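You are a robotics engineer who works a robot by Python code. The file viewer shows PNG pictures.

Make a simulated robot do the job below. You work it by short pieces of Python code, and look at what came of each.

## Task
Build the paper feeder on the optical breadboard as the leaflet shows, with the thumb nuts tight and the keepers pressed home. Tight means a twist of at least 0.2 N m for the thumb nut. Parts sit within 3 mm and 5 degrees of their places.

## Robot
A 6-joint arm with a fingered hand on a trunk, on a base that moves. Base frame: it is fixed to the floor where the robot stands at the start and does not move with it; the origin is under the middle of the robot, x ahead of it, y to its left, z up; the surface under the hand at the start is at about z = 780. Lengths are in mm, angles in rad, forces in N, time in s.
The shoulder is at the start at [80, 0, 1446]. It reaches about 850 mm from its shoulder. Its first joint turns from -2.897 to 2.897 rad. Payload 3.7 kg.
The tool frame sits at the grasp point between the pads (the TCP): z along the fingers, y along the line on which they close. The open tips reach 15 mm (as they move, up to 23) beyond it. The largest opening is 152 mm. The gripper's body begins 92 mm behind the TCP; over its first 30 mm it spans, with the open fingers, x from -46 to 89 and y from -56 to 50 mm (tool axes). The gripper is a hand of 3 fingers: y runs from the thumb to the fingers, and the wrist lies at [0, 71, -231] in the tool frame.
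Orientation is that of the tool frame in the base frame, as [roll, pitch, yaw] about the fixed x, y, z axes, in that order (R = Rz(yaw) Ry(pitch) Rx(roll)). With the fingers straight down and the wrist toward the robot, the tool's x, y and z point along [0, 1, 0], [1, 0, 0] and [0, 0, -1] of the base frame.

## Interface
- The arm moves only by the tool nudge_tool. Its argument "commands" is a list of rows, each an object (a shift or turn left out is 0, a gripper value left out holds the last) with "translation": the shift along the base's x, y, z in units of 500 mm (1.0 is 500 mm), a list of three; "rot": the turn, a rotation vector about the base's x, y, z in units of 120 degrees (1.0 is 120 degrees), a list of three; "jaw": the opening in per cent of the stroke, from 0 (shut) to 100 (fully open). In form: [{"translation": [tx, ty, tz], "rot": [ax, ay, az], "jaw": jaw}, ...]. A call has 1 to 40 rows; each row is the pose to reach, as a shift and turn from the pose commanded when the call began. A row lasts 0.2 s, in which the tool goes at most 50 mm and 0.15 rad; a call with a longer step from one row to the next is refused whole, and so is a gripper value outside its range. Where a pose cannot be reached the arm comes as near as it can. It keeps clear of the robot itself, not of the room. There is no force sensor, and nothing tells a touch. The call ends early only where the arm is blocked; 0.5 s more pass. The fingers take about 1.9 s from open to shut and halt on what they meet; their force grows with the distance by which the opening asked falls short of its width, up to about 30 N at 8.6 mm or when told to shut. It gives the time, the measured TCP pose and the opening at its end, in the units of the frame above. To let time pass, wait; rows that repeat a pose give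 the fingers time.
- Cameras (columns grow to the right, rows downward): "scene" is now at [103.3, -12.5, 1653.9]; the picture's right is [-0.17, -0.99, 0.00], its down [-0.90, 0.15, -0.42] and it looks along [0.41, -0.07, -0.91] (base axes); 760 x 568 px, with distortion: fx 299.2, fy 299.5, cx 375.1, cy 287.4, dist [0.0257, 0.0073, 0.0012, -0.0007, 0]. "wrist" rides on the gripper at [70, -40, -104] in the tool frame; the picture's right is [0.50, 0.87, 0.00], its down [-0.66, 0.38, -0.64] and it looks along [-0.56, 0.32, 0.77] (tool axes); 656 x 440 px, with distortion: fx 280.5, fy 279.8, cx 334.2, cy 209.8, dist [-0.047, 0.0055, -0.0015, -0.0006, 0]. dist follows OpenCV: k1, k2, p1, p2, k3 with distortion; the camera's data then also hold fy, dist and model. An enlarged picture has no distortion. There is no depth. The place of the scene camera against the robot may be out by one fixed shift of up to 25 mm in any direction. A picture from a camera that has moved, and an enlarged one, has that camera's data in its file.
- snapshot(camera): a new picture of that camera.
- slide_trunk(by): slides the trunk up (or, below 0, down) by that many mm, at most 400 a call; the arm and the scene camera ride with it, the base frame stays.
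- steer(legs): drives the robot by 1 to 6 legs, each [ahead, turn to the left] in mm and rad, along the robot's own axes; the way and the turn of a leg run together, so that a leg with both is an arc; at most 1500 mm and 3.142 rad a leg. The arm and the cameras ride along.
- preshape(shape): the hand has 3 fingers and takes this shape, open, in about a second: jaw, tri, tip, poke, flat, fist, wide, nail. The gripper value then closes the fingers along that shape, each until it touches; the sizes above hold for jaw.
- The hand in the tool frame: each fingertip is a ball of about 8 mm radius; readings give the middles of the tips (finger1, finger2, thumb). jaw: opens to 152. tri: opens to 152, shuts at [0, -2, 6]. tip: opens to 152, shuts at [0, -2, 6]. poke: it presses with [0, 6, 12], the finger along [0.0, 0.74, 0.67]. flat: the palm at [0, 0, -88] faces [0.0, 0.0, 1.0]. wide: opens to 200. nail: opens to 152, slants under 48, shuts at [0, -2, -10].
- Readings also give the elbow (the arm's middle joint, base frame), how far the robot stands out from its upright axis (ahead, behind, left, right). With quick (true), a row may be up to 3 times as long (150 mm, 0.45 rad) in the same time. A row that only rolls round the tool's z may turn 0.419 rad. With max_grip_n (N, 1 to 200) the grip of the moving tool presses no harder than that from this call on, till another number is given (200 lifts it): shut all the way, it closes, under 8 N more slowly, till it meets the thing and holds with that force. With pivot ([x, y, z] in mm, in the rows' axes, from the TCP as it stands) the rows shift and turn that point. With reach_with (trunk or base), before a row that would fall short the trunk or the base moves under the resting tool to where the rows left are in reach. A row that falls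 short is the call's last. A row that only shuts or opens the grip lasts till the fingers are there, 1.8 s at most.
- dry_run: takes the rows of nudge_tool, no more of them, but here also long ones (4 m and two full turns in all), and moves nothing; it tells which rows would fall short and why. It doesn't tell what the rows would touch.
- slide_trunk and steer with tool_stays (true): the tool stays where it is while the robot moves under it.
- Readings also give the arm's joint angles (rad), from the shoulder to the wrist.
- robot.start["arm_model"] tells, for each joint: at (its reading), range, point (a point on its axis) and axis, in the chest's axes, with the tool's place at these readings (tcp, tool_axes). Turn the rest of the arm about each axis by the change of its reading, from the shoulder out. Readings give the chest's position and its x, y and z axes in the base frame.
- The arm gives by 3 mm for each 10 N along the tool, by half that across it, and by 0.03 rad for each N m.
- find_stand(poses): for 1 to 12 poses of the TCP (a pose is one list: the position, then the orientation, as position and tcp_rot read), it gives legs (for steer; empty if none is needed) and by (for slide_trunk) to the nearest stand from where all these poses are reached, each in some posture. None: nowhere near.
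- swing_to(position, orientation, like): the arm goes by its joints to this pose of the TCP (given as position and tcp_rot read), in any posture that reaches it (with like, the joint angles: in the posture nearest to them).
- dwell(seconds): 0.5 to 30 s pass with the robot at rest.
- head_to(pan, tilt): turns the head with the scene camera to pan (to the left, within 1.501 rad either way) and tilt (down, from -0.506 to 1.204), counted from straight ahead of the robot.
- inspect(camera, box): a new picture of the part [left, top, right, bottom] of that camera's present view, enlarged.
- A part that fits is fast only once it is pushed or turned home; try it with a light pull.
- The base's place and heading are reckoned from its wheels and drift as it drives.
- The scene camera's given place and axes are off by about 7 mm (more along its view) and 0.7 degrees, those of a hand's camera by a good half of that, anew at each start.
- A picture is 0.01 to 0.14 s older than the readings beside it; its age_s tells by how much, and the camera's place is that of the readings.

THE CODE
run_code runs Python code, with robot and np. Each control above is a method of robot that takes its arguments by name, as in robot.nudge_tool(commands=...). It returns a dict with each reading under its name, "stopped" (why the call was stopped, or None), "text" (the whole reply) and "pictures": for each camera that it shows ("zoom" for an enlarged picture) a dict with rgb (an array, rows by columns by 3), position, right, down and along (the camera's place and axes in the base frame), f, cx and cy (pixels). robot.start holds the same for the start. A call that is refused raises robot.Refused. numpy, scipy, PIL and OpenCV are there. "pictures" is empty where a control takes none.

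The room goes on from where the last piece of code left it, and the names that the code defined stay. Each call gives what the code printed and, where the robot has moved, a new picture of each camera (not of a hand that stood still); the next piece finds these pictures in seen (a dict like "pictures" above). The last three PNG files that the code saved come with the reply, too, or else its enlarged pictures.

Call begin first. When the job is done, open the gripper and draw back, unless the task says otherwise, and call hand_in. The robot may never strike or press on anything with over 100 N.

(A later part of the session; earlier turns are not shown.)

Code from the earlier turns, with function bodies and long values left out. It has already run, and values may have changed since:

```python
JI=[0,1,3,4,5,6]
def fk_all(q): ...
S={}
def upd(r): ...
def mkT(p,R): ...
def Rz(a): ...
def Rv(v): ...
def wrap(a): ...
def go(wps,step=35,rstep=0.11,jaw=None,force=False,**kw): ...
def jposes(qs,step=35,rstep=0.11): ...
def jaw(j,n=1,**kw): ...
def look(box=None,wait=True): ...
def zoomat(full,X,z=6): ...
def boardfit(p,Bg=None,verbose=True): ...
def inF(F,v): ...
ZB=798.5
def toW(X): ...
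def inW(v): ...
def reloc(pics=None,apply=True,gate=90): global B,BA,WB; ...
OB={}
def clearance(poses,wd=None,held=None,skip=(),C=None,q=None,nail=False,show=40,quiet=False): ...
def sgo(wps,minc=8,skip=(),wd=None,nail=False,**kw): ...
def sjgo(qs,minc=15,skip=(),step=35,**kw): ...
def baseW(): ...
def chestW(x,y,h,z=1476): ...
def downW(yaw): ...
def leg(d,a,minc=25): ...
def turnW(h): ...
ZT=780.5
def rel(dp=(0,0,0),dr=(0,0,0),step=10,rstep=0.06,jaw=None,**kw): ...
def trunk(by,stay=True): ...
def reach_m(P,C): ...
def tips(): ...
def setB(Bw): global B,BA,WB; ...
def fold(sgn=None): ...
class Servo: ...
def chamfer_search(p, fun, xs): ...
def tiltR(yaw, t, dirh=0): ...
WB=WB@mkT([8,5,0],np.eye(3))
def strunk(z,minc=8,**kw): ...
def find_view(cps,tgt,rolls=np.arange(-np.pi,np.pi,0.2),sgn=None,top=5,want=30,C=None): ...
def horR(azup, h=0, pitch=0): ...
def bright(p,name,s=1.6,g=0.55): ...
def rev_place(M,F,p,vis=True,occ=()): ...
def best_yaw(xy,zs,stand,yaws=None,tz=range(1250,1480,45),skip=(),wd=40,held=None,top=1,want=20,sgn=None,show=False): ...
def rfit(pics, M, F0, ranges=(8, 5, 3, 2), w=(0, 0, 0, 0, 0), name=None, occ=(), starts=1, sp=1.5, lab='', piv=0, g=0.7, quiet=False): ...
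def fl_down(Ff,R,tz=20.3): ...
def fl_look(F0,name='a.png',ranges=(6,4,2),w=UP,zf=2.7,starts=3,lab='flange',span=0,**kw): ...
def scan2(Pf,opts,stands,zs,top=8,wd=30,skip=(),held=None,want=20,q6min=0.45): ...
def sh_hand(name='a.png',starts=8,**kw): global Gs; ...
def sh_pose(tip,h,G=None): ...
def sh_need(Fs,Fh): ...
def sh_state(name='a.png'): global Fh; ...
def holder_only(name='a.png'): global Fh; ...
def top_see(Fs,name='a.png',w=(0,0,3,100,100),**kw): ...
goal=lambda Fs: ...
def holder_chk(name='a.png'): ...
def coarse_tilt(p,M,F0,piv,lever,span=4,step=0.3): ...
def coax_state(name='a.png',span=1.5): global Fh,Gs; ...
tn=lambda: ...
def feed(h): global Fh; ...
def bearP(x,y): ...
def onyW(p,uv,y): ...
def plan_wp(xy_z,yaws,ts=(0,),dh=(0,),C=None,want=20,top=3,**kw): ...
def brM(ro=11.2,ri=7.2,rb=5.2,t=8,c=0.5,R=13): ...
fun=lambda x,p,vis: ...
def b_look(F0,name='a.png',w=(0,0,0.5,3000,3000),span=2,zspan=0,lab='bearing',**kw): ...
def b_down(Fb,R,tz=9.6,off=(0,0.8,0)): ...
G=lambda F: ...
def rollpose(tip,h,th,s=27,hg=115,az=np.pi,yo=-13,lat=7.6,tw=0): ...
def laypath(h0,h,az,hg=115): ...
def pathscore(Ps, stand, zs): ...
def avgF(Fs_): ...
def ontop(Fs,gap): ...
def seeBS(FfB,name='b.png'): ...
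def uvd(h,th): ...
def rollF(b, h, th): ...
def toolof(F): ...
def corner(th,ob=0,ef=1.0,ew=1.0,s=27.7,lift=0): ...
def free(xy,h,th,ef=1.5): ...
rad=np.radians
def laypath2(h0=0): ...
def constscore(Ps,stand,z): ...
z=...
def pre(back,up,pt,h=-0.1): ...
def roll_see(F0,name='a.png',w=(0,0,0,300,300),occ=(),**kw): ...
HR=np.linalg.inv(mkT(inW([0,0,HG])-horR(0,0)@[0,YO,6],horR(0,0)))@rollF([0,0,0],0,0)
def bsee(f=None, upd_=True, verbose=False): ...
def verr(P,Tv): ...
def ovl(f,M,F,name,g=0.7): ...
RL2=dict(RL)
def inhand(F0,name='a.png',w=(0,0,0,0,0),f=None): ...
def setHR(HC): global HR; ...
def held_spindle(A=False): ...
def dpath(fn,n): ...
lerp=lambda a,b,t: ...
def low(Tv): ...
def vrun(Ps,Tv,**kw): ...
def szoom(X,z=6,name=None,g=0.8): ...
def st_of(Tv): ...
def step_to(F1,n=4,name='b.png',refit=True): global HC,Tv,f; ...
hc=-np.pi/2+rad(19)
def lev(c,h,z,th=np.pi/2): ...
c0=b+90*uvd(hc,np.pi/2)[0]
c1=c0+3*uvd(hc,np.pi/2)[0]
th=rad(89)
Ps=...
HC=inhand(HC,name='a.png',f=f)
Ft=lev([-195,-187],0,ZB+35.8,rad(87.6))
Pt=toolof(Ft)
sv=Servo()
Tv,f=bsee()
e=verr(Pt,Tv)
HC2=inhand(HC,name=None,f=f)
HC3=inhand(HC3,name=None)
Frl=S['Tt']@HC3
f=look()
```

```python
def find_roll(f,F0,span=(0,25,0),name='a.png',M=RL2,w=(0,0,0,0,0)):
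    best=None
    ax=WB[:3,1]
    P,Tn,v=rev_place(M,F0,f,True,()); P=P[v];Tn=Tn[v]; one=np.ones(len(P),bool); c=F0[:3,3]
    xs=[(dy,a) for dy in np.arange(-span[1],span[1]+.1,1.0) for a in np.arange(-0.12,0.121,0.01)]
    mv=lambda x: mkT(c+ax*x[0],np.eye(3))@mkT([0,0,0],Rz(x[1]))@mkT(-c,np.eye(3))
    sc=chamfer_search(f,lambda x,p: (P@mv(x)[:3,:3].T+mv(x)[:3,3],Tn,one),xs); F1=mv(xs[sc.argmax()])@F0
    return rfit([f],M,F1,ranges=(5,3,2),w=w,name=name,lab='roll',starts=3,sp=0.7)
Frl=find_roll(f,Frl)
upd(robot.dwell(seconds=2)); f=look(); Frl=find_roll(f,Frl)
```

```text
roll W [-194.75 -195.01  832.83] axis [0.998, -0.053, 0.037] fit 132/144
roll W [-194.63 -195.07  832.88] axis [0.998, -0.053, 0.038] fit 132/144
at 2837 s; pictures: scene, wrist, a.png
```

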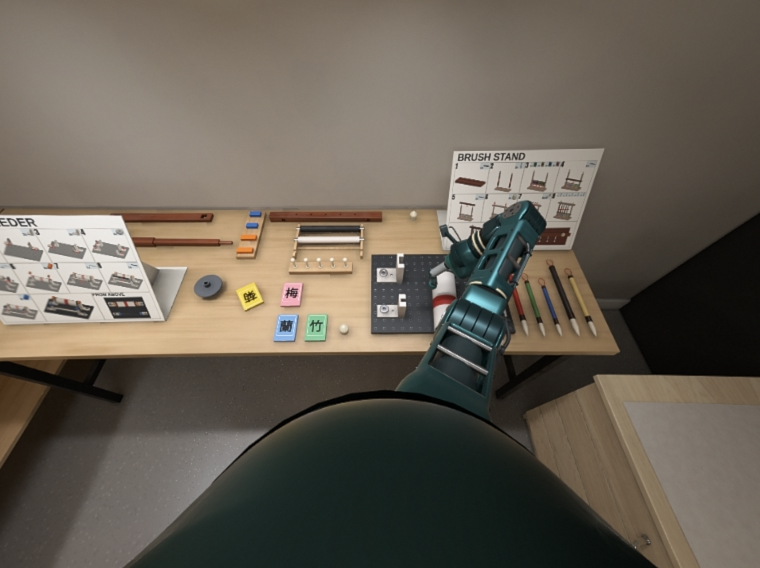

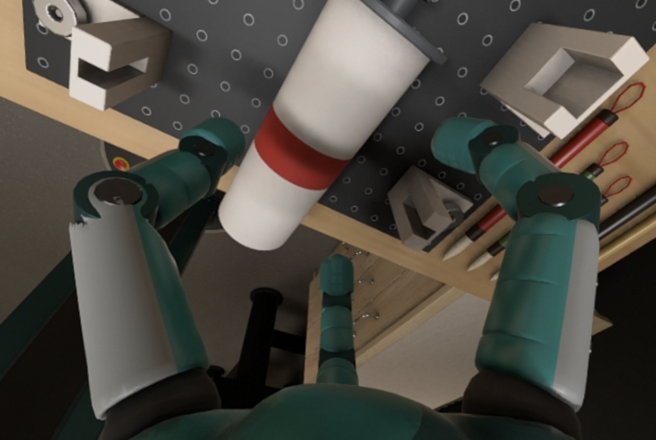

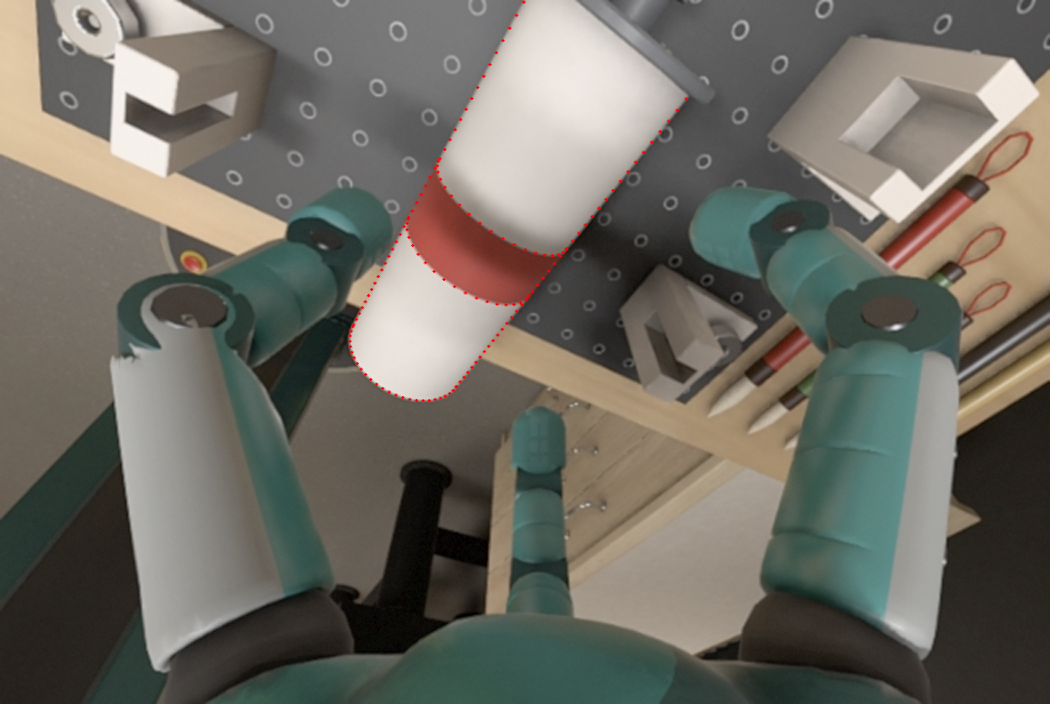

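```python
def spindle_ob(Frl,A=False):
    Fw=np.linalg.inv(WB)@Frl
    OB['roll']=('b',Fw,np.array([33,33,90.])); OB['flB']=('b',Fw@mkT([0,0,93],np.eye(3)),np.array([40,40,4.])); OB['shaft']=('b',Fw,np.array([13,13,120.]))
    if A: OB['flA']=('b',Fw@mkT([0,0,-93],np.eye(3)),np.array([40,40,4.]))
# give the roll frame a level x axis so that the boxes stand square
def square(F):
    a=F[:3,2]; x=np.cross([0,0,1.],a); x/=np.linalg.norm(x); return mkT(F[:3,3],np.array([x,np.cross(a,x),a]).T)
Frl=square(Frl); spindle_ob(Frl)
jaw(50)
strunk(1400)
o=find_view([(-95,-130,1010),(-95,-200,1030),(-110,-110,1000),(-130,-190,1040)],(-110,-200,838),sgn=-1,top=6)
```

```text
Traceback (most recent call last):
  File "code277", line 10, in <module>
    strunk(1400)
    ~~~~~~^^^^^^
  File "code117", line 5, in strunk
    assert q is not None and margin(q)>0,('reach',zz,q)
           ^^^^^^^^^^^^^^^^^^^^^^^^^^^^^
AssertionError: ('reach', np.float64(1359.4), array([ 0.55,  0.77,  0.  ,  0.96,  0.67, -2.01,  1.2 ]))
at 2838 s; pictures: scene, wrist
```

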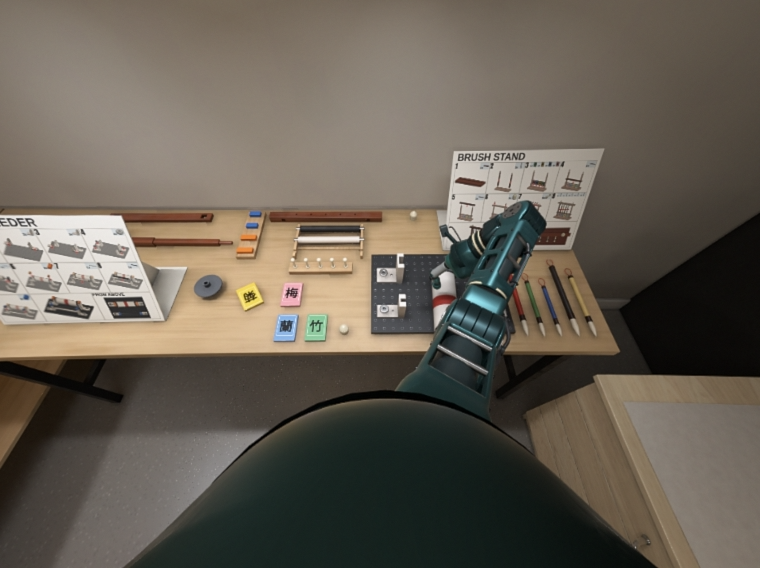

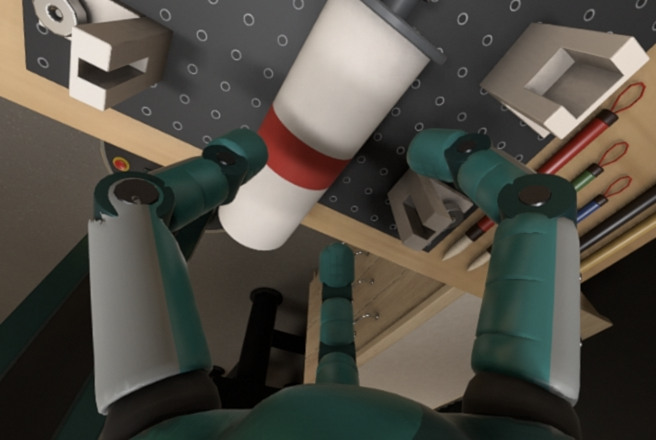

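```python
Rn=Rv(-WB[:3,1]*0.3)@S['R']
go([(S['p']+WB[:3,:3]@[45,15,45],Rn)],step=15,rstep=0.05); print(S['q'][JI])
f=look(); z=zoomat(f,inF(Frl,[0,0,100]),4); bright(z,'a.png')
```

```text
wp [ 371. -618.  960.] q [ 0.54  0.68  1.25  0.82 -1.95  1.2 ] marg -0.01 elbow [  87. -512. 1117.] wrist [ 284. -677. 1177.]
margin -0.01 jump 0.07
Traceback (most recent call last):
  File "code278", line 2, in <module>
    go([(S['p']+WB[:3,:3]@[45,15,45],Rn)],step=15,rstep=0.05); print(S['q'][JI])
    ~~^^^^^^^^^^^^^^^^^^^^^^^^^^^^^^^^^^^^^^^^^^^^^^^^^^^^^^^
  File "code10", line 23, in go
    check(wps); raise Exception('path infeasible')
                ^^^^^^^^^^^^^^^^^^^^^^^^^^^^^^^^^^
Exception: path infeasible
at 2838 s; pictures: none, as the robot has not moved
```

```python
go([(S['p']+WB[:3,:3]@[45,15,30],Rv(-WB[:3,1]*0.35)@S['R'])],step=15,rstep=0.05,force=True); print(S['q'][JI])
f=look(); z=zoomat(f,inF(Frl,[0,0,100]),4); bright(z,'a.png')
```

```text
[ 0.55  0.64  1.26  0.82 -1.9   1.14]
at 2840 s; pictures: scene, wrist, a.png
```

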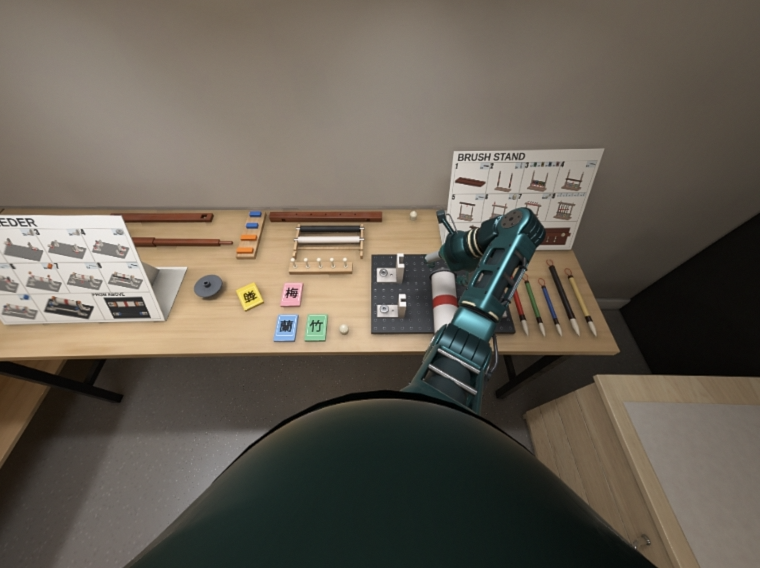

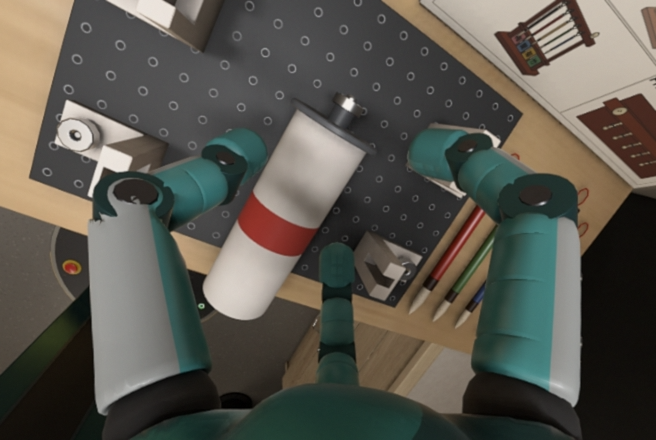

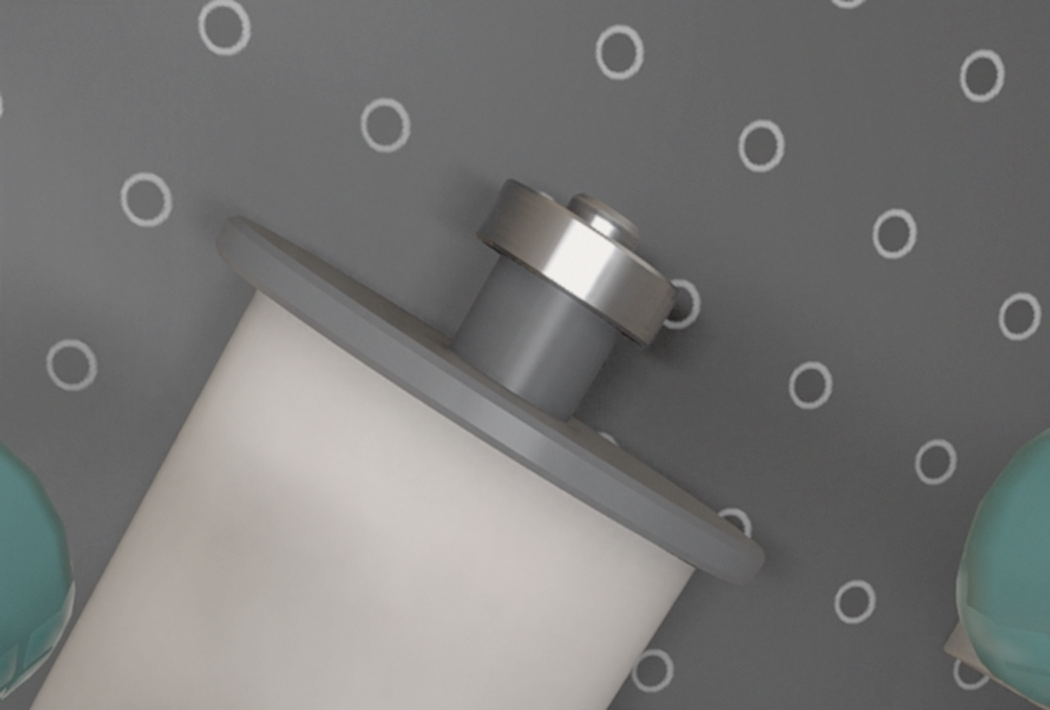

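```python
Bw=boardfit(f); setB(Bw); Frl=square(find_roll(f,Frl,name=None)); FrlW=np.linalg.inv(WB)@Frl; spindle_ob(Frl)
E=inF(FrlW,[0,0,-90]); ua=FrlW[:3,2]; hh=np.arctan2(ua[1],ua[0]); print(E,hh)
def thr_poses(az):
    R1=horR(az,hh,-0.08); R2=horR(az,hh,-0.04); d=ua
    return [(inW(E-d*150+[0,0,10]),R1),(inW(E-d*70+[0,0,-10]),R1),(inW(E-d*18),R2)]
stands=[(x,y,0) for x in (-860,-800,-740,-680,-620,-560) for y in (-300,-200,-100,0,100,200,300)]
res=scan2(thr_poses,np.radians([30,0,-30,-60,-90,-120,60,90,150,210]),stands,range(1000,1480,50),wd=20,skip=('roll','shaft'),top=25)
```

```text
board: n 75 rms 0.08 shift [ 0.4  -0.29 -1.11] rot [-1.22  0.67  0.64]
roll W [-195.66 -194.38  832.58] axis [0.998, -0.054, 0.036] fit 134/147
[-285.47 -189.49  829.36] -0.05437295707783258
m 0.64 c 19 2.62 (-860, 300, 0) 1000 [1.29, 0.5, 1.73, 0.69, -1.09, -1.65] [1.03, 0.67, 1.42, 0.44, -0.89, -1.53]
m 0.62 c 19 2.62 (-800, 300, 0) 1000 [1.43, 0.47, 1.78, 0.81, -1.19, -1.72] [1.14, 0.59, 1.58, 0.54, -1.0, -1.59]
m 0.61 c 19 2.62 (-740, 300, 0) 1000 [1.58, 0.46, 1.8, 0.92, -1.28, -1.79] [1.27, 0.54, 1.68, 0.65, -1.1, -1.66]
m 0.60 c 19 2.62 (-680, 300, 0) 1000 [1.73, 0.48, 1.78, 1.03, -1.37, -1.87] [1.41, 0.5, 1.75, 0.76, -1.19, -1.72]
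m 0.56 c 19 2.62 (-620, 300, 0) 1000 [1.87, 0.51, 1.72, 1.13, -1.45, -1.95] [1.55, 0.49, 1.77, 0.87, -1.28, -1.8]
m 0.56 c 19 2.62 (-800, 300, 0) 1050 [1.43, 0.41, 1.69, 0.86, -1.08, -1.86] [1.14, 0.54, 1.48, 0.6, -0.87, -1.69]
m 0.55 c 19 2.62 (-620, 300, 0) 1050 [1.87, 0.45, 1.62, 1.16, -1.38, -2.09] [1.55, 0.42, 1.68, 0.92, -1.18, -1.93]
m 0.55 c 19 2.62 (-740, 300, 0) 1050 [1.58, 0.4, 1.7, 0.97, -1.18, -1.93] [1.27, 0.47, 1.59, 0.71, -0.97, -1.77]
m 0.54 c 19 2.62 (-680, 300, 0) 1050 [1.73, 0.41, 1.68, 1.07, -1.28, -2.01] [1.41, 0.44, 1.65, 0.81, -1.08, -1.85]
m 0.53 c 19 2.62 (-560, 300, 0) 1050 [1.99, 0.51, 1.51, 1.23, -1.47, -2.18] [1.69, 0.43, 1.67, 1.02, -1.28, -2.01]
m 0.53 c 19 2.62 (-560, 300, 0) 1100 [1.99, 0.47, 1.38, 1.25, -1.42, -2.34] [1.69, 0.38, 1.54, 1.07, -1.19, -2.16]
m 0.52 c 19 -1.57 (-740, 300, 0) 1000 [1.57, 0.54, 1.24, 2.33, -1.39, 1.68] [1.31, 0.63, 1.09, 2.3, -1.24, 1.46]
m 0.51 c 19 -1.57 (-680, 300, 0) 1000 [1.7, 0.55, 1.21, 2.35, -1.48, 1.76] [1.43, 0.58, 1.17, 2.29, -1.3, 1.58]
m 0.51 c 19 2.62 (-620, 300, 0) 1100 [1.87, 0.41, 1.49, 1.19, -1.32, -2.25] [1.55, 0.38, 1.56, 0.98, -1.08, -2.08]
m 0.50 c 19 2.62 (-680, 300, 0) 1100 [1.73, 0.37, 1.56, 1.12, -1.21, -2.17] [1.41, 0.39, 1.53, 0.89, -0.97, -2.0]
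m 0.50 c 19 2.62 (-620, 300, 0) 1150 [1.87, 0.39, 1.33, 1.24, -1.25, -2.43] [1.55, 0.35, 1.4, 1.08, -0.99, -2.26]
m 0.50 c 19 2.62 (-740, 300, 0) 1100 [1.58, 0.35, 1.58, 1.04, -1.09, -2.09] [1.27, 0.43, 1.46, 0.79, -0.85, -1.91]
m 0.50 c 19 2.62 (-860, 300, 0) 1050 [1.29, 0.44, 1.63, 0.75, -0.97, -1.78] [1.03, 0.62, 1.32, 0.51, -0.75, -1.63]
m 0.50 c 19 -1.57 (-800, 300, 0) 1000 [1.44, 0.56, 1.21, 2.33, -1.3, 1.58] [1.19, 0.71, 0.94, 2.34, -1.2, 1.33]
m 0.49 c 19 2.62 (-680, 300, 0) 1150 [1.73, 0.35, 1.4, 1.19, -1.13, -2.35] [1.41, 0.37, 1.37, 1.0, -0.86, -2.18]
m 0.49 c 19 2.62 (-560, 300, 0) 1150 [1.99, 0.46, 1.21, 1.28, -1.36, -2.52] [1.69, 0.36, 1.38, 1.14, -1.11, -2.34]
m 0.49 c 19 -1.57 (-740, 300, 0) 1050 [1.57, 0.55, 1.04, 2.35, -1.52, 1.54] [1.31, 0.65, 0.86, 2.34, -1.38, 1.31]
m 0.48 c 19 2.62 (-800, 300, 0) 1100 [1.43, 0.36, 1.56, 0.95, -0.97, -2.01] [1.14, 0.5, 1.35, 0.7, -0.73, -1.84]
m 0.48 c 19 2.62 (-560, 300, 0) 1000 [1.99, 0.56, 1.61, 1.22, -1.53, -2.03] [1.69, 0.5, 1.76, 0.98, -1.36, -1.87]
m 0.48 c 19 2.62 (-740, 300, 0) 1150 [1.58, 0.33, 1.42, 1.13, -1.01, -2.28] [1.27, 0.42, 1.3, 0.93, -0.73, -2.11]
at 2840 s; pictures: none, as the robot has not moved
```

```python
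stands=[(x,y,0) for x in (-740,-680,-620,-560,-500) for y in (200,250,300,350)]
for az in (30,0,-30,-60,-90):
    res=scan2(thr_poses,np.radians([az]),stands,range(1000,1480,50),wd=20,skip=('roll','shaft'),top=3)
for st_ in [(-680,300,0),(-620,300,0),(-560,300,0),(-620,250,0)]:
    print(st_,best_yaw((-109,502),[930,860,820.8],st_,skip=('fl1',),wd=40,top=3,sgn=-1))
print(OB['fl1'])
```

```text
m 0.11 c 3 -0.52 (-740, 200, 0) 1000 [1.58, 0.44, 1.55, 2.21, -1.9, 1.02] [1.29, 0.51, 1.43, 2.02, -1.7, 0.85]
m 0.40 c 6 -1.05 (-740, 200, 0) 1000 [1.57, 0.34, 1.6, 2.32, -1.61, 1.41] [1.27, 0.42, 1.49, 2.18, -1.41, 1.22]
m 0.33 c 6 -1.05 (-740, 250, 0) 1000 [1.57, 0.5, 1.35, 2.31, -1.68, 1.33] [1.3, 0.58, 1.22, 2.2, -1.51, 1.14]
m 0.30 c 6 -1.05 (-680, 200, 0) 1000 [1.72, 0.36, 1.58, 2.38, -1.71, 1.5] [1.41, 0.38, 1.56, 2.22, -1.5, 1.31]
m 0.53 c 19 -1.57 (-740, 250, 0) 1000 [1.57, 0.38, 1.51, 2.31, -1.31, 1.76] [1.28, 0.46, 1.38, 2.26, -1.13, 1.55]
m 0.52 c 19 -1.57 (-680, 250, 0) 1000 [1.71, 0.39, 1.49, 2.34, -1.41, 1.85] [1.41, 0.42, 1.46, 2.26, -1.21, 1.66]
m 0.52 c 19 -1.57 (-740, 300, 0) 1000 [1.57, 0.54, 1.24, 2.33, -1.39, 1.68] [1.31, 0.63, 1.09, 2.3, -1.24, 1.46]
(-680, 300, 0) [(0.52, 25.0, -2.1, 1340.0), (0.47, 25.0, -1.9, 1340.0), (0.47, 25.0, -2.1, 1385.0)]
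(-620, 300, 0) [(0.56, 25.0, -1.9, 1430.0), (0.53, 25.0, -2.1, 1430.0), (0.49, 25.0, -1.9, 1385.0)]
(-560, 300, 0) [(0.45, 25.0, -1.5, 1475.0), (0.41, 25.0, -1.7, 1475.0), (0.41, 25.0, -1.7, 1430.0)]
(-620, 250, 0) [(0.58, 25.0, -1.9, 1385.0), (0.49, 25.0, -1.7, 1385.0), (0.48, 25.0, -2.1, 1430.0)]
('c', array([-109.27,  502.3 ,  797.75]), 40, 20.75)
at 2840 s; pictures: none, as the robot has not moved
```

```python
print(S['r']['trunk travel left (down, up)'],S['C'][2,3])
for st_ in [(-680,280,0),(-620,280,0),(-580,280,0),(-560,320,0),(-520,300,0)]:
    for az in (-90,-105):
        print(st_,az,[(z,round(float(constscore(thr_poses(rad(az)),st_,z)[0]),2)) for z in (1000,1050,1100,1150,1200)])
C=chestW(-580,280,0,1050)
for P in thr_poses(rad(-90)):
    q=reach_m(P,C)[1]; _,pts,_=fk_all(q); A=pts@C[:3,:3].T+C[:3,3]; print(q[JI],toW(A[1]).round(),toW(A[2]).round(),toW(A[4]).round())
print({k:v for k,v in S['r'].items() if k not in ('pictures','text')})
```

```text
[-721.0, 119.0] 1359.4
(-680, 280, 0) -90 [(1000, 0.52), (1050, 0.42), (1100, 0.27), (1150, -9.0), (1200, -9.0)]
(-680, 280, 0) -105 [(1000, 0.57), (1050, 0.52), (1100, 0.48), (1150, 0.05), (1200, -9.0)]
(-620, 280, 0) -90 [(1000, 0.45), (1050, 0.31), (1100, 0.15), (1150, -9.0), (1200, -9.0)]
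(-620, 280, 0) -105 [(1000, 0.56), (1050, 0.51), (1100, 0.36), (1150, 0.01), (1200, -9.0)]
(-580, 280, 0) -90 [(1000, 0.37), (1050, 0.23), (1100, 0.04), (1150, -9.0), (1200, -9.0)]
(-580, 280, 0) -105 [(1000, 0.55), (1050, 0.42), (1100, 0.27), (1150, -9.0), (1200, -9.0)]
(-560, 320, 0) -90 [(1000, 0.24), (1050, 0.04), (1100, -9.0), (1150, -9.0), (1200, -9.0)]
(-560, 320, 0) -105 [(1000, 0.45), (1050, 0.3), (1100, -9.0), (1150, -9.0), (1200, -9.0)]
(-520, 300, 0) -90 [(1000, 0.19), (1050, -9.0), (1100, -9.0), (1150, -9.0), (1200, -9.0)]
(-520, 300, 0) -105 [(1000, 0.39), (1050, 0.24), (1100, -9.0), (1150, -9.0), (1200, -9.0)]
[ 1.91  0.58  0.98  2.37 -1.78  1.77] [-500.  280. 1050.] [-572.   77.  783.] [-659. -169.  745.]
[ 1.74  0.52  1.02  2.35 -1.68  1.63] [-500.  280. 1050.] [-534.   83.  771.] [-579. -174.  728.]
[ 1.64  0.5   1.14  2.31 -1.54  1.63] [-500.  280. 1050.] [-513.   87.  767.] [-531. -176.  749.]
{'stopped': None, 'time_s': 2840.3, 'position': [369.7, -617.8, 943.9], 'tcp_rot': [3.133, -0.388, -0.14], 'width': 75.8, 'shape': 'jaw', 'fingertips': [[40.3, 22.8, 6.3], [-40.3, 22.7, 6.6], [-0.1, -46.0, 5.6]], 'joint angles': [0.552, 0.639, 0.0, 1.262, 0.822, -1.899, 1.145], 'elbow': [77.8, -504.4, 1109.9], 'trunk travel left (down, up)': [-721.0, 119.0], 'robot x, y, heading': [-178.5, -341.9, -0.154], 'stands out': [642.0, 268.0, 304.0, 317.0], 'chest position': [-177.5, -343.2, 1359.4], 'chest axes': [[0.9881, -0.1535, 0.0], [0.1535, 0.9881, 0.0001], [0.0, -0.0001, 1.0]], 'head pan, tilt': [0.0, 0.998]}
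at 2840 s; pictures: none, as the robot has not moved
```

```python
o1=find_view([(-350,-190,990),(-340,-170,1000),(-380,-190,980)],(-280,-189,825),sgn=-1,top=3)
o2=find_view([(-360,-330,920),(-380,-300,930),(-400,-280,930),(-380,-70,930),(-400,-100,930)],(-280,-189,825),sgn=-1,top=8)
```

```text
m 0.16 c -13 (-340, -170, 1000) roll -0.5 [ 1.06  0.01  1.55  1.32 -1.83  0.52]
m 0.10 c -12 (-380, -190, 980) roll 0.1 [ 1.17 -0.05  1.31  1.62 -1.74  0.32]
m 0.11 c -12 (-380, -190, 980) roll -0.1 [ 1.17  0.05  1.23  1.51 -1.9   0.24]
m 0.09 c -3 (-360, -330, 920) roll 2.1 [ 1.11 -0.06  1.52  1.56 -1.01  1.86]
m 0.31 c -12 (-360, -330, 920) roll 1.5 [ 1.22  0.25  0.73  1.93 -1.7   1.07]
m 0.15 c -7 (-360, -330, 920) roll 1.9 [ 1.17 -0.    1.34  1.76 -1.21  1.58]
m 0.24 c -12 (-360, -330, 920) roll 1.7 [ 1.2   0.09  1.09  1.88 -1.44  1.34]
m 0.28 c -13 (-380, -300, 930) roll 1.3 [ 1.21  0.13  0.86  1.99 -1.69  0.88]
m 0.23 c -12 (-400, -280, 930) roll 1.1 [ 1.21  0.12  0.75  2.05 -1.78  0.63]
m 0.11 c -13 (-400, -280, 930) roll 1.3 [ 1.18 -0.04  1.07  2.11 -1.5   0.83]
m 0.13 c -14 (-380, -300, 930) roll 1.5 [ 1.18 -0.02  1.16  1.99 -1.42  1.09]
at 2840 s; pictures: none, as the robot has not moved
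```

```python
sgo([(S['p']+WB[:3,:3]@[-60,30,70],Rv(WB[:3,:3]@[0,0,-0.5])@S['R'])],step=20); print(S['q'][JI])
fold()
def drive_to(x,y,h=0.0):
    b=baseW(); d=np.array([x,y])-b[:2]; hd=np.arctan2(d[1],d[0]); L=np.linalg.norm(d)
    if abs(wrap(hd-b[2]))>np.pi/2+0.6: hd=wrap(hd+np.pi); L=-L
    turnW(hd); leg(L,0); turnW(h); reloc(); print('base',baseW())
drive_to(-620,280)
```

```text
clear: 
[ 0.48  0.42  1.96  0.73 -1.88  1.85]
clear: 
reloc: 516 of 2121, turn 0.0030, shift [ 2.73 -7.46] at [-61. 173.] spread [141. 519.]
base [-630.86  280.6    -0.01]
at 2856 s; pictures: scene, wrist
```

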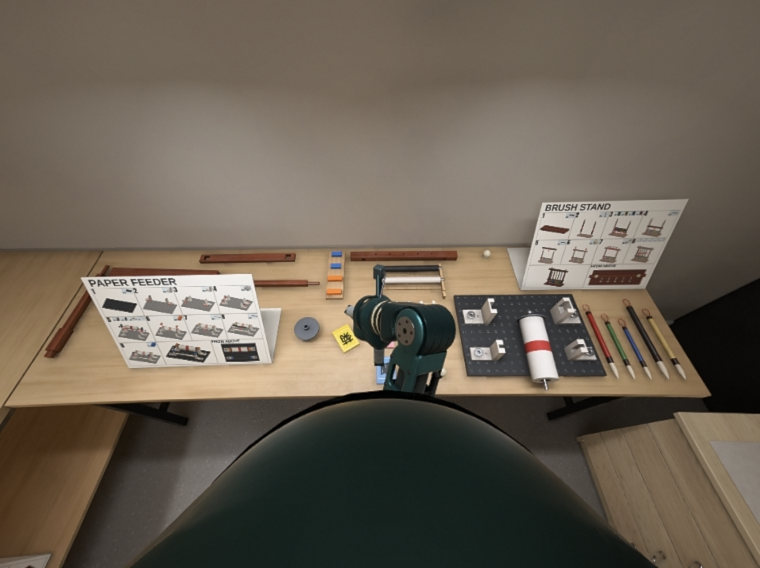

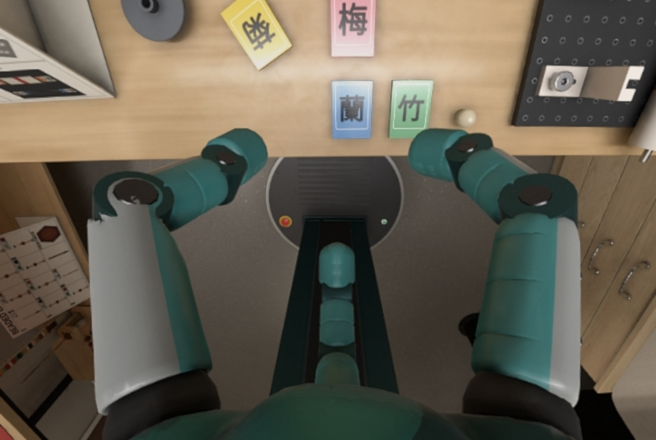

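```python
print(best_yaw((-109,502),[930,860,820.8],tuple(baseW()),skip=('fl1',),wd=40,top=3,sgn=-1))
jaw(26); R=downW(-2.0)
sgo([(inW([-190,420,1010]),tiltR(-2.0,0.1)),(inW([-109,502,930]),R)],step=25)
strunk(1400)
sgo([(inW([-109,502,870]),R)],step=20)
FfA=mkT(inW([-109.3,502.3,ZT+20]),WB[:3,:3]); FfA=fl_look(FfA,span=6)
```

```text
[(0.54, 25.0, -1.9, 1385.0), (0.51, 25.0, -2.1, 1430.0), (0.48, 25.0, -2.1, 1385.0)]
clear: leaf1 38(th2@21)
clear: fl1 38(f10@4)
flange W [-108.98  501.04  800.72] axis [0.0, -0.0, 1.0] fit 254/488
at 2865 s; pictures: scene, wrist, a.png
```

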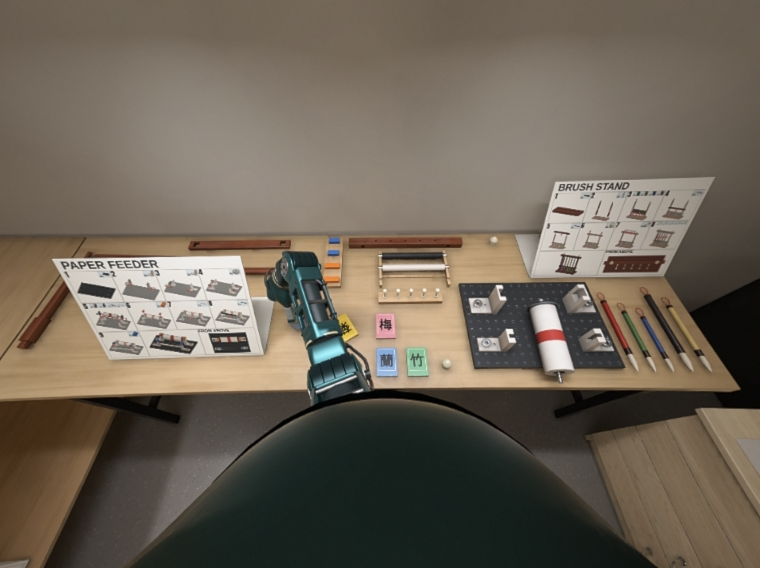

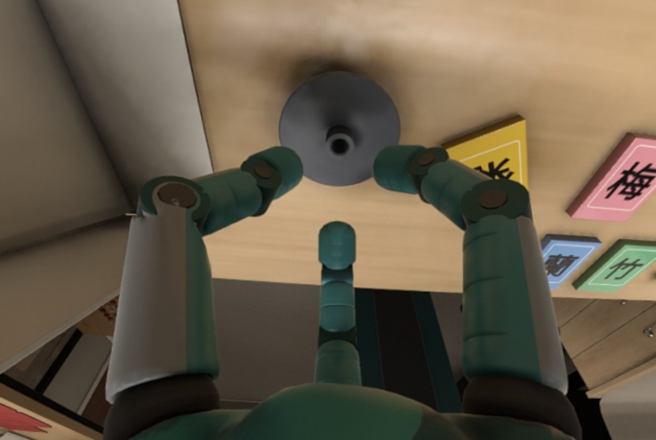

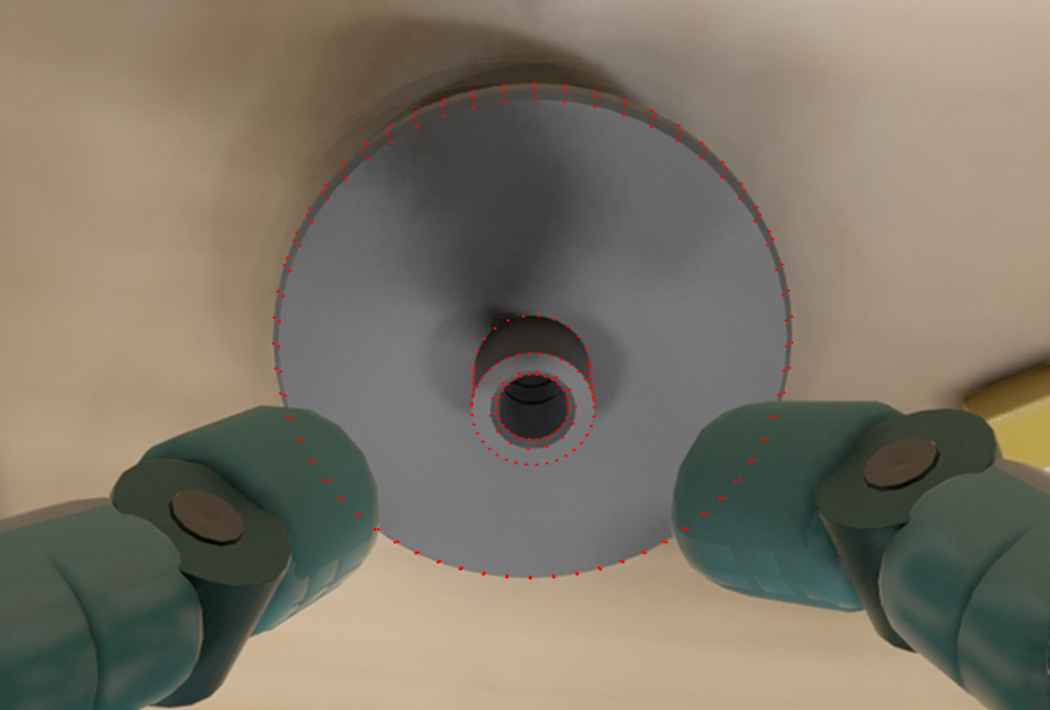

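```python
FfA,e=fl_down(FfA,R)
assert np.linalg.norm(e)<1.5
jaw(0,max_grip_n=6); tips(); jaw(0,n=3,max_grip_n=15); tips(); tips()
F0=FfA.copy(); rel([0,0,20],step=5); F0[:3,3]+=[0,0,20]
FfA=fl_look(F0,'b.png',w=(0,0,0,0,0),span=4); HA=np.linalg.inv(S['Tt'])@FfA; print(HA[:3,3],HA[:3,2]*1000); tips()
```

```text
flange W [-109.32  500.95  800.23] axis [-0.0, -0.0, 1.0] fit 277/486
flange W [-109.45  501.29  800.04] axis [0.0, -0.0, 1.0] fit 273/488
flange W [-109.58  501.02  800.11] axis [0.0, -0.0, 1.0] fit 279/486
left [ 0.33 -0.02 -0.55] [-0. -0.  0.]
14.8 [[11.9, 6.5, 6.3], [-11.1, 7.3, 6.5], [-0.1, -16.8, 6.0]]
14.4 [[11.9, 6.5, 6.3], [-10.8, 5.8, 5.7], [0.1, -16.0, 5.8]]
14.4 [[11.9, 6.5, 6.3], [-10.8, 5.8, 5.7], [0.1, -16.0, 5.8]]
flange W [-108.6   503.05  821.75] axis [-0.001, -0.005, 1.0] fit 192/486
[ 0.59 -1.39 19.99] [  -2.19    6.71 -999.98]
14.4 [[11.9, 6.5, 6.3], [-10.8, 5.8, 5.7], [0.1, -16.0, 5.8]]
at 2875 s; pictures: scene, wrist, a.png, b.png
```

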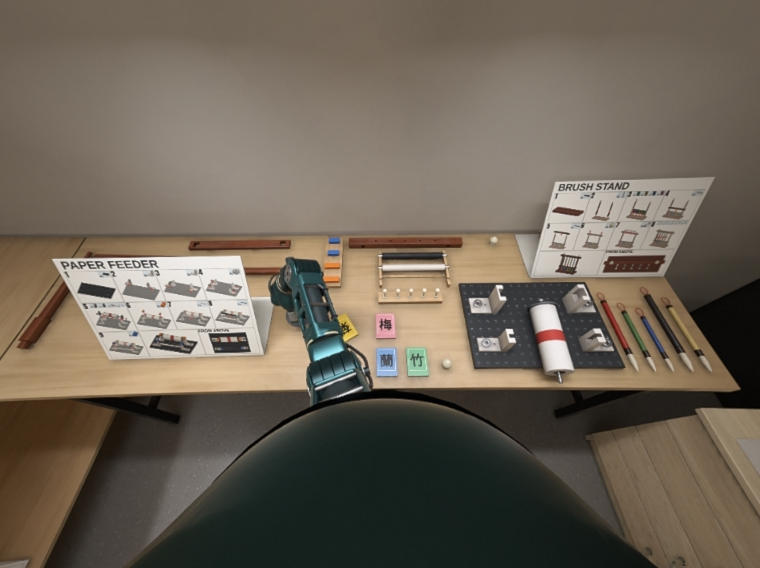

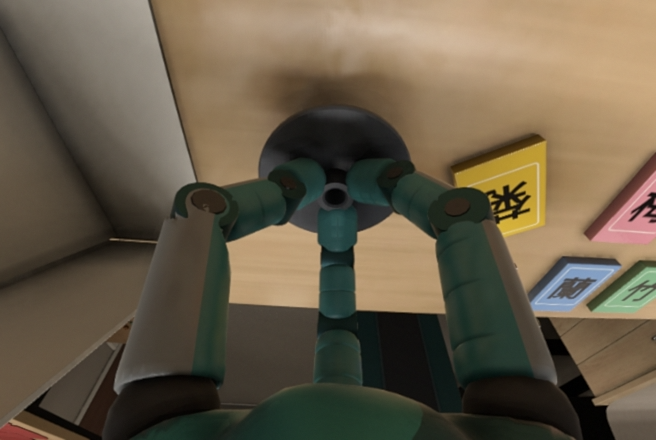

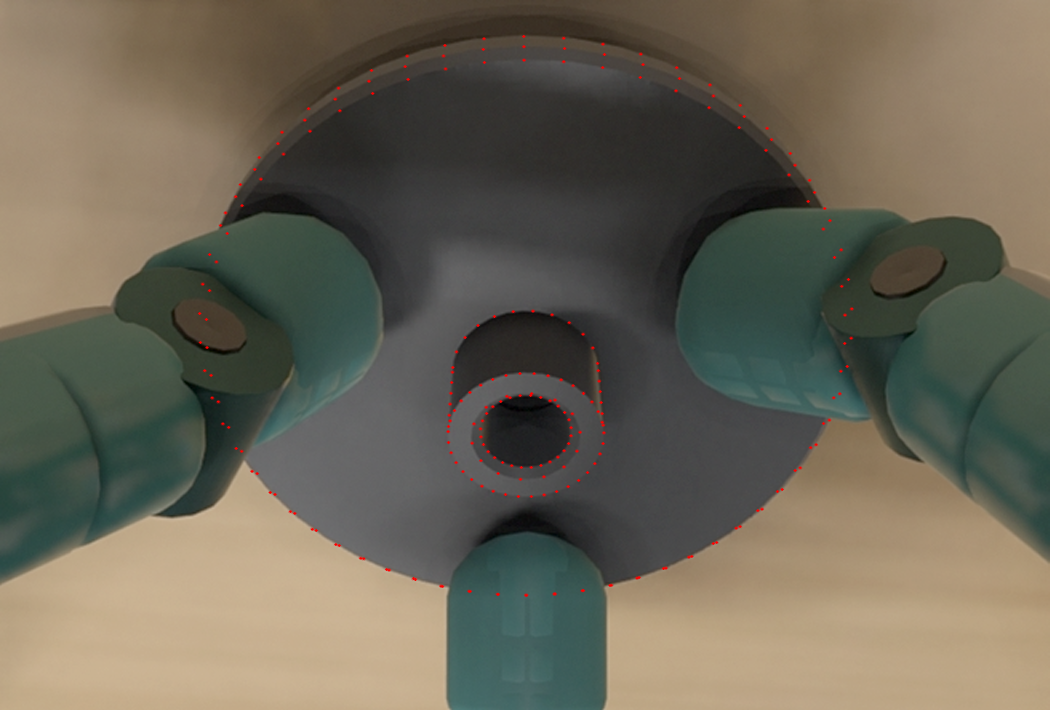

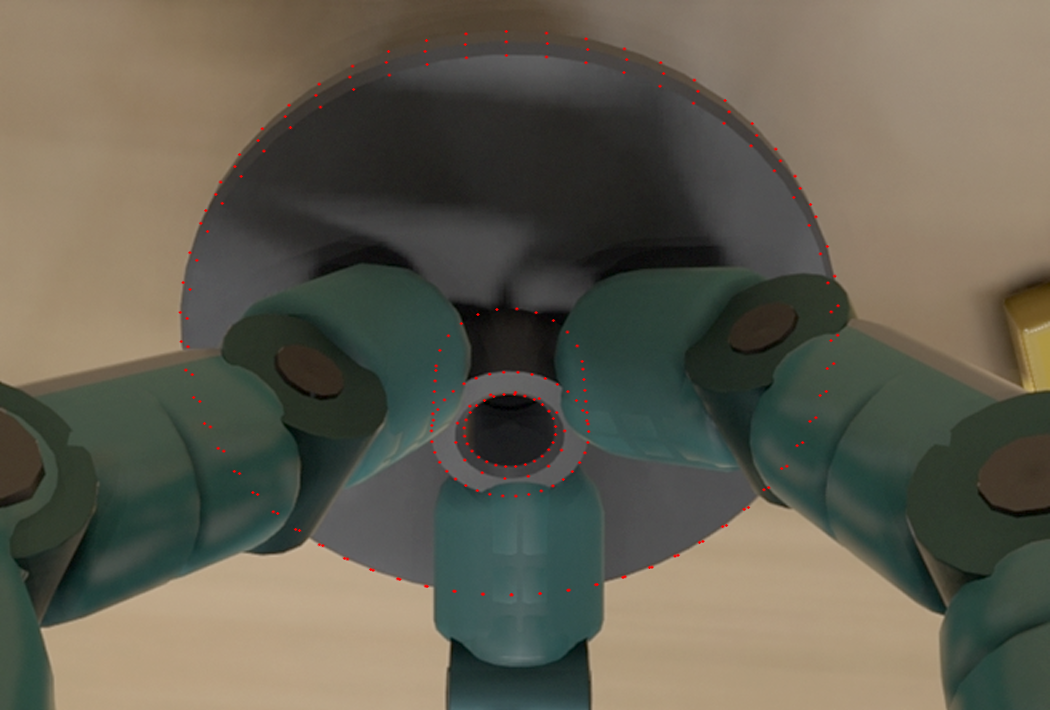

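```python
OB.pop('fl1',None); jaw(0,max_grip_n=20)
S['held']=np.array([[37*np.cos(a),37*np.sin(a),17.5,4] for a in np.arange(0,6.28,0.3)]+[[0,0,30,14]])
sgo([(inW([-109,500,900]),R),(inW([-190,400,985]),tiltR(-2.0,0.1))],step=18)
def flpose(o,u,az=rad(-95)):
    # tool pose that puts the held flange's origin at o (W) with its boss pointing along u
    hd=np.arctan2(u[1],u[0]); R_=horR(az,hd,-np.arcsin(u[2])); a=-R_@HA[:3,2]; k=np.cross(a,WB[:3,:3]@u); R_=Rv(k)@R_
    return (inW(o)-R_@HA[:3,3],R_)
us=uvd(hh,np.pi/2-0.078)[0]
Ppre=flpose(E-us*135+[0,0,-5],us)
C1=S['C'].copy(); C1[2,3]=1000; m,qpre=reach_m(Ppre,C1); print(m,qpre[JI],S['q'][JI])
qm=(S['q']+qpre)/2
clearance(jposes([qpre],15,0.08),held=S['held'],show=120)
print([toW(p).round().tolist() for p,_ in jposes([qpre],60,0.3)])
```

```text
clear: table 30(held@0)
0.46762354297108466 [ 1.81  0.49  1.24  2.34 -1.54  1.89] [-0.19  0.16  2.1   0.55 -1.7   2.38]
clear: 
[[-180.0, 381.0, 984.0], [-169.0, 362.0, 984.0], [-159.0, 340.0, 986.0], [-150.0, 317.0, 990.0], [-143.0, 292.0, 996.0], [-137.0, 266.0, 1002.0], [-134.0, 237.0, 1011.0], [-133.0, 206.0, 1021.0], [-134.0, 174.0, 1032.0], [-139.0, 140.0, 1045.0], [-147.0, 105.0, 1059.0], [-160.0, 69.0, 1074.0], [-177.0, 33.0, 1090.0], [-198.0, -4.0, 1107.0], [-225.0, -40.0, 1124.0], [-258.0, -74.0, 1142.0], [-295.0, -107.0, 1160.0], [-338.0, -136.0, 1178.0], [-387.0, -161.0, 1196.0], [-440.0, -180.0, 1213.0]]
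at 2879 s; pictures: scene, wrist
```

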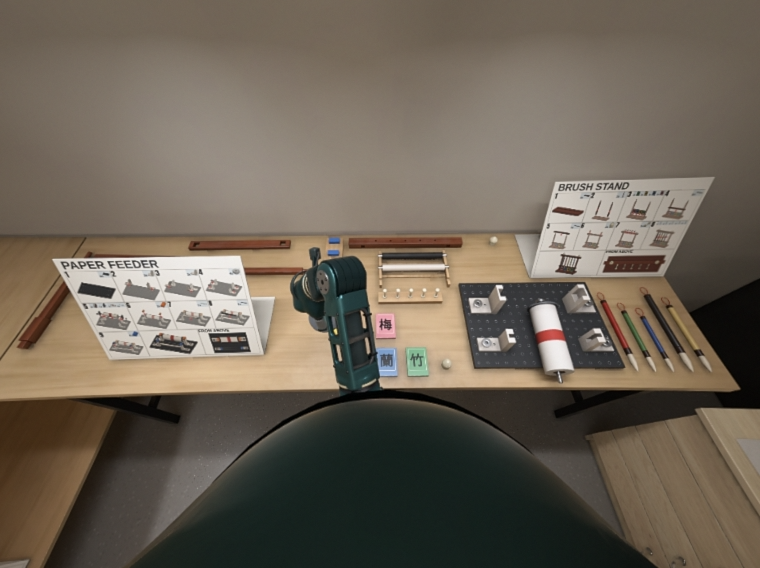

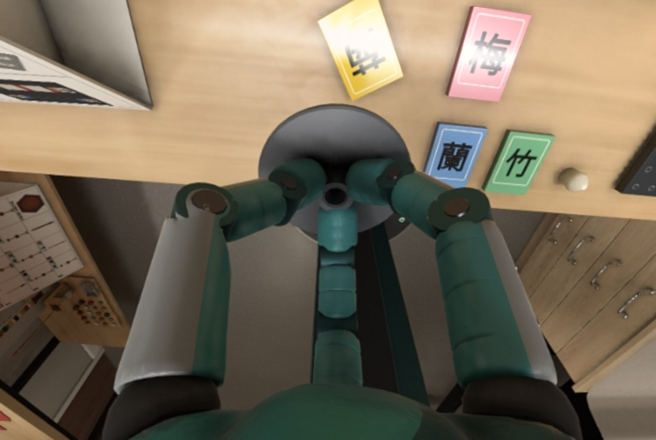

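```python
sjgo([qpre],step=25); print(S['q'][JI],toW(S['p']))
def flhand(name='b.png'):
    F=fl_look(mkT(S['p'],S['R'])@HA,name,w=(0,0,0,0,0),span=3,starts=2); H=np.linalg.inv(S['Tt'])@F; print('in hand',H[:3,3],H[:3,2]*1000); return H
H2=flhand(); tips()
r=upd(robot.head_to(pan=-0.95,tilt=0.65))
```

```text
clear: 
[ 1.8   0.49  1.24  2.35 -1.54  1.89] [-438.4  -182.18 1214.6 ]
flange W [-419.55 -183.7  1217.33] axis [-0.994, 0.052, -0.093] fit 167/486
in hand [ 0.73 -1.52 19.91] [   0.17   14.99 -999.89]
14.8 [[11.9, 6.5, 6.3], [-10.8, 5.8, 5.7], [0.2, -16.2, 5.1]]
at 2893 s; pictures: scene, wrist, b.png
```

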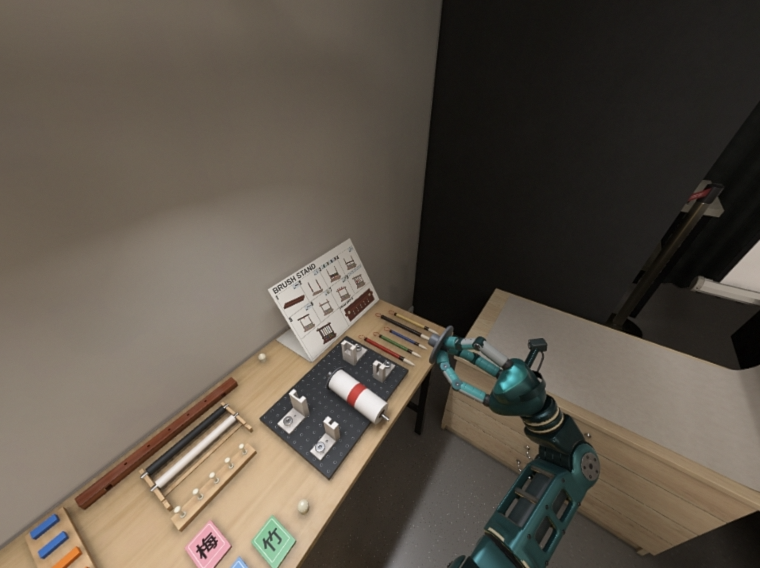

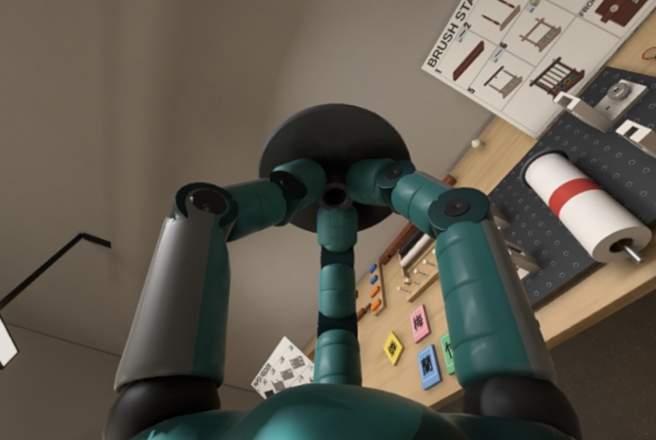

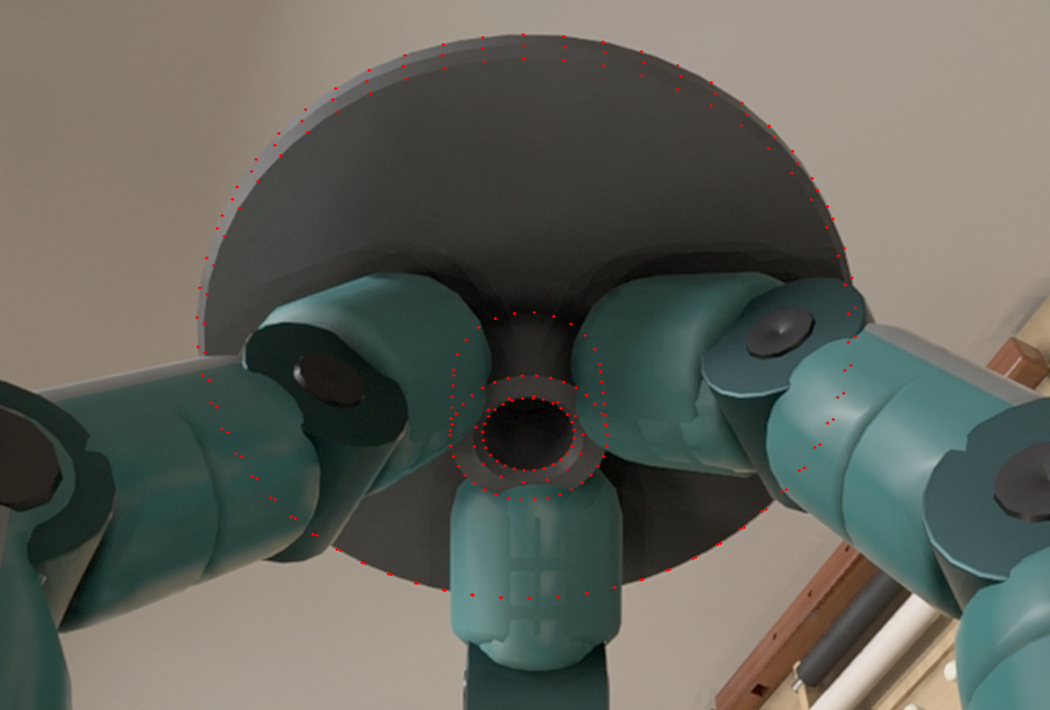

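```python
HA=H2
trunk(-250,False); f=look(); bright(f,'a.png'); Bw=boardfit(f); print(toW(S['p']),S['C'][2,3])
```

```text
board: n 19 rms 0.08 shift [-0.98 -2.29 -0.33] rot [-1.19 -1.05  0.2 ]
[-438.36 -182.48  964.8 ] 1153.2
at 2897 s; pictures: scene, wrist, a.png
```

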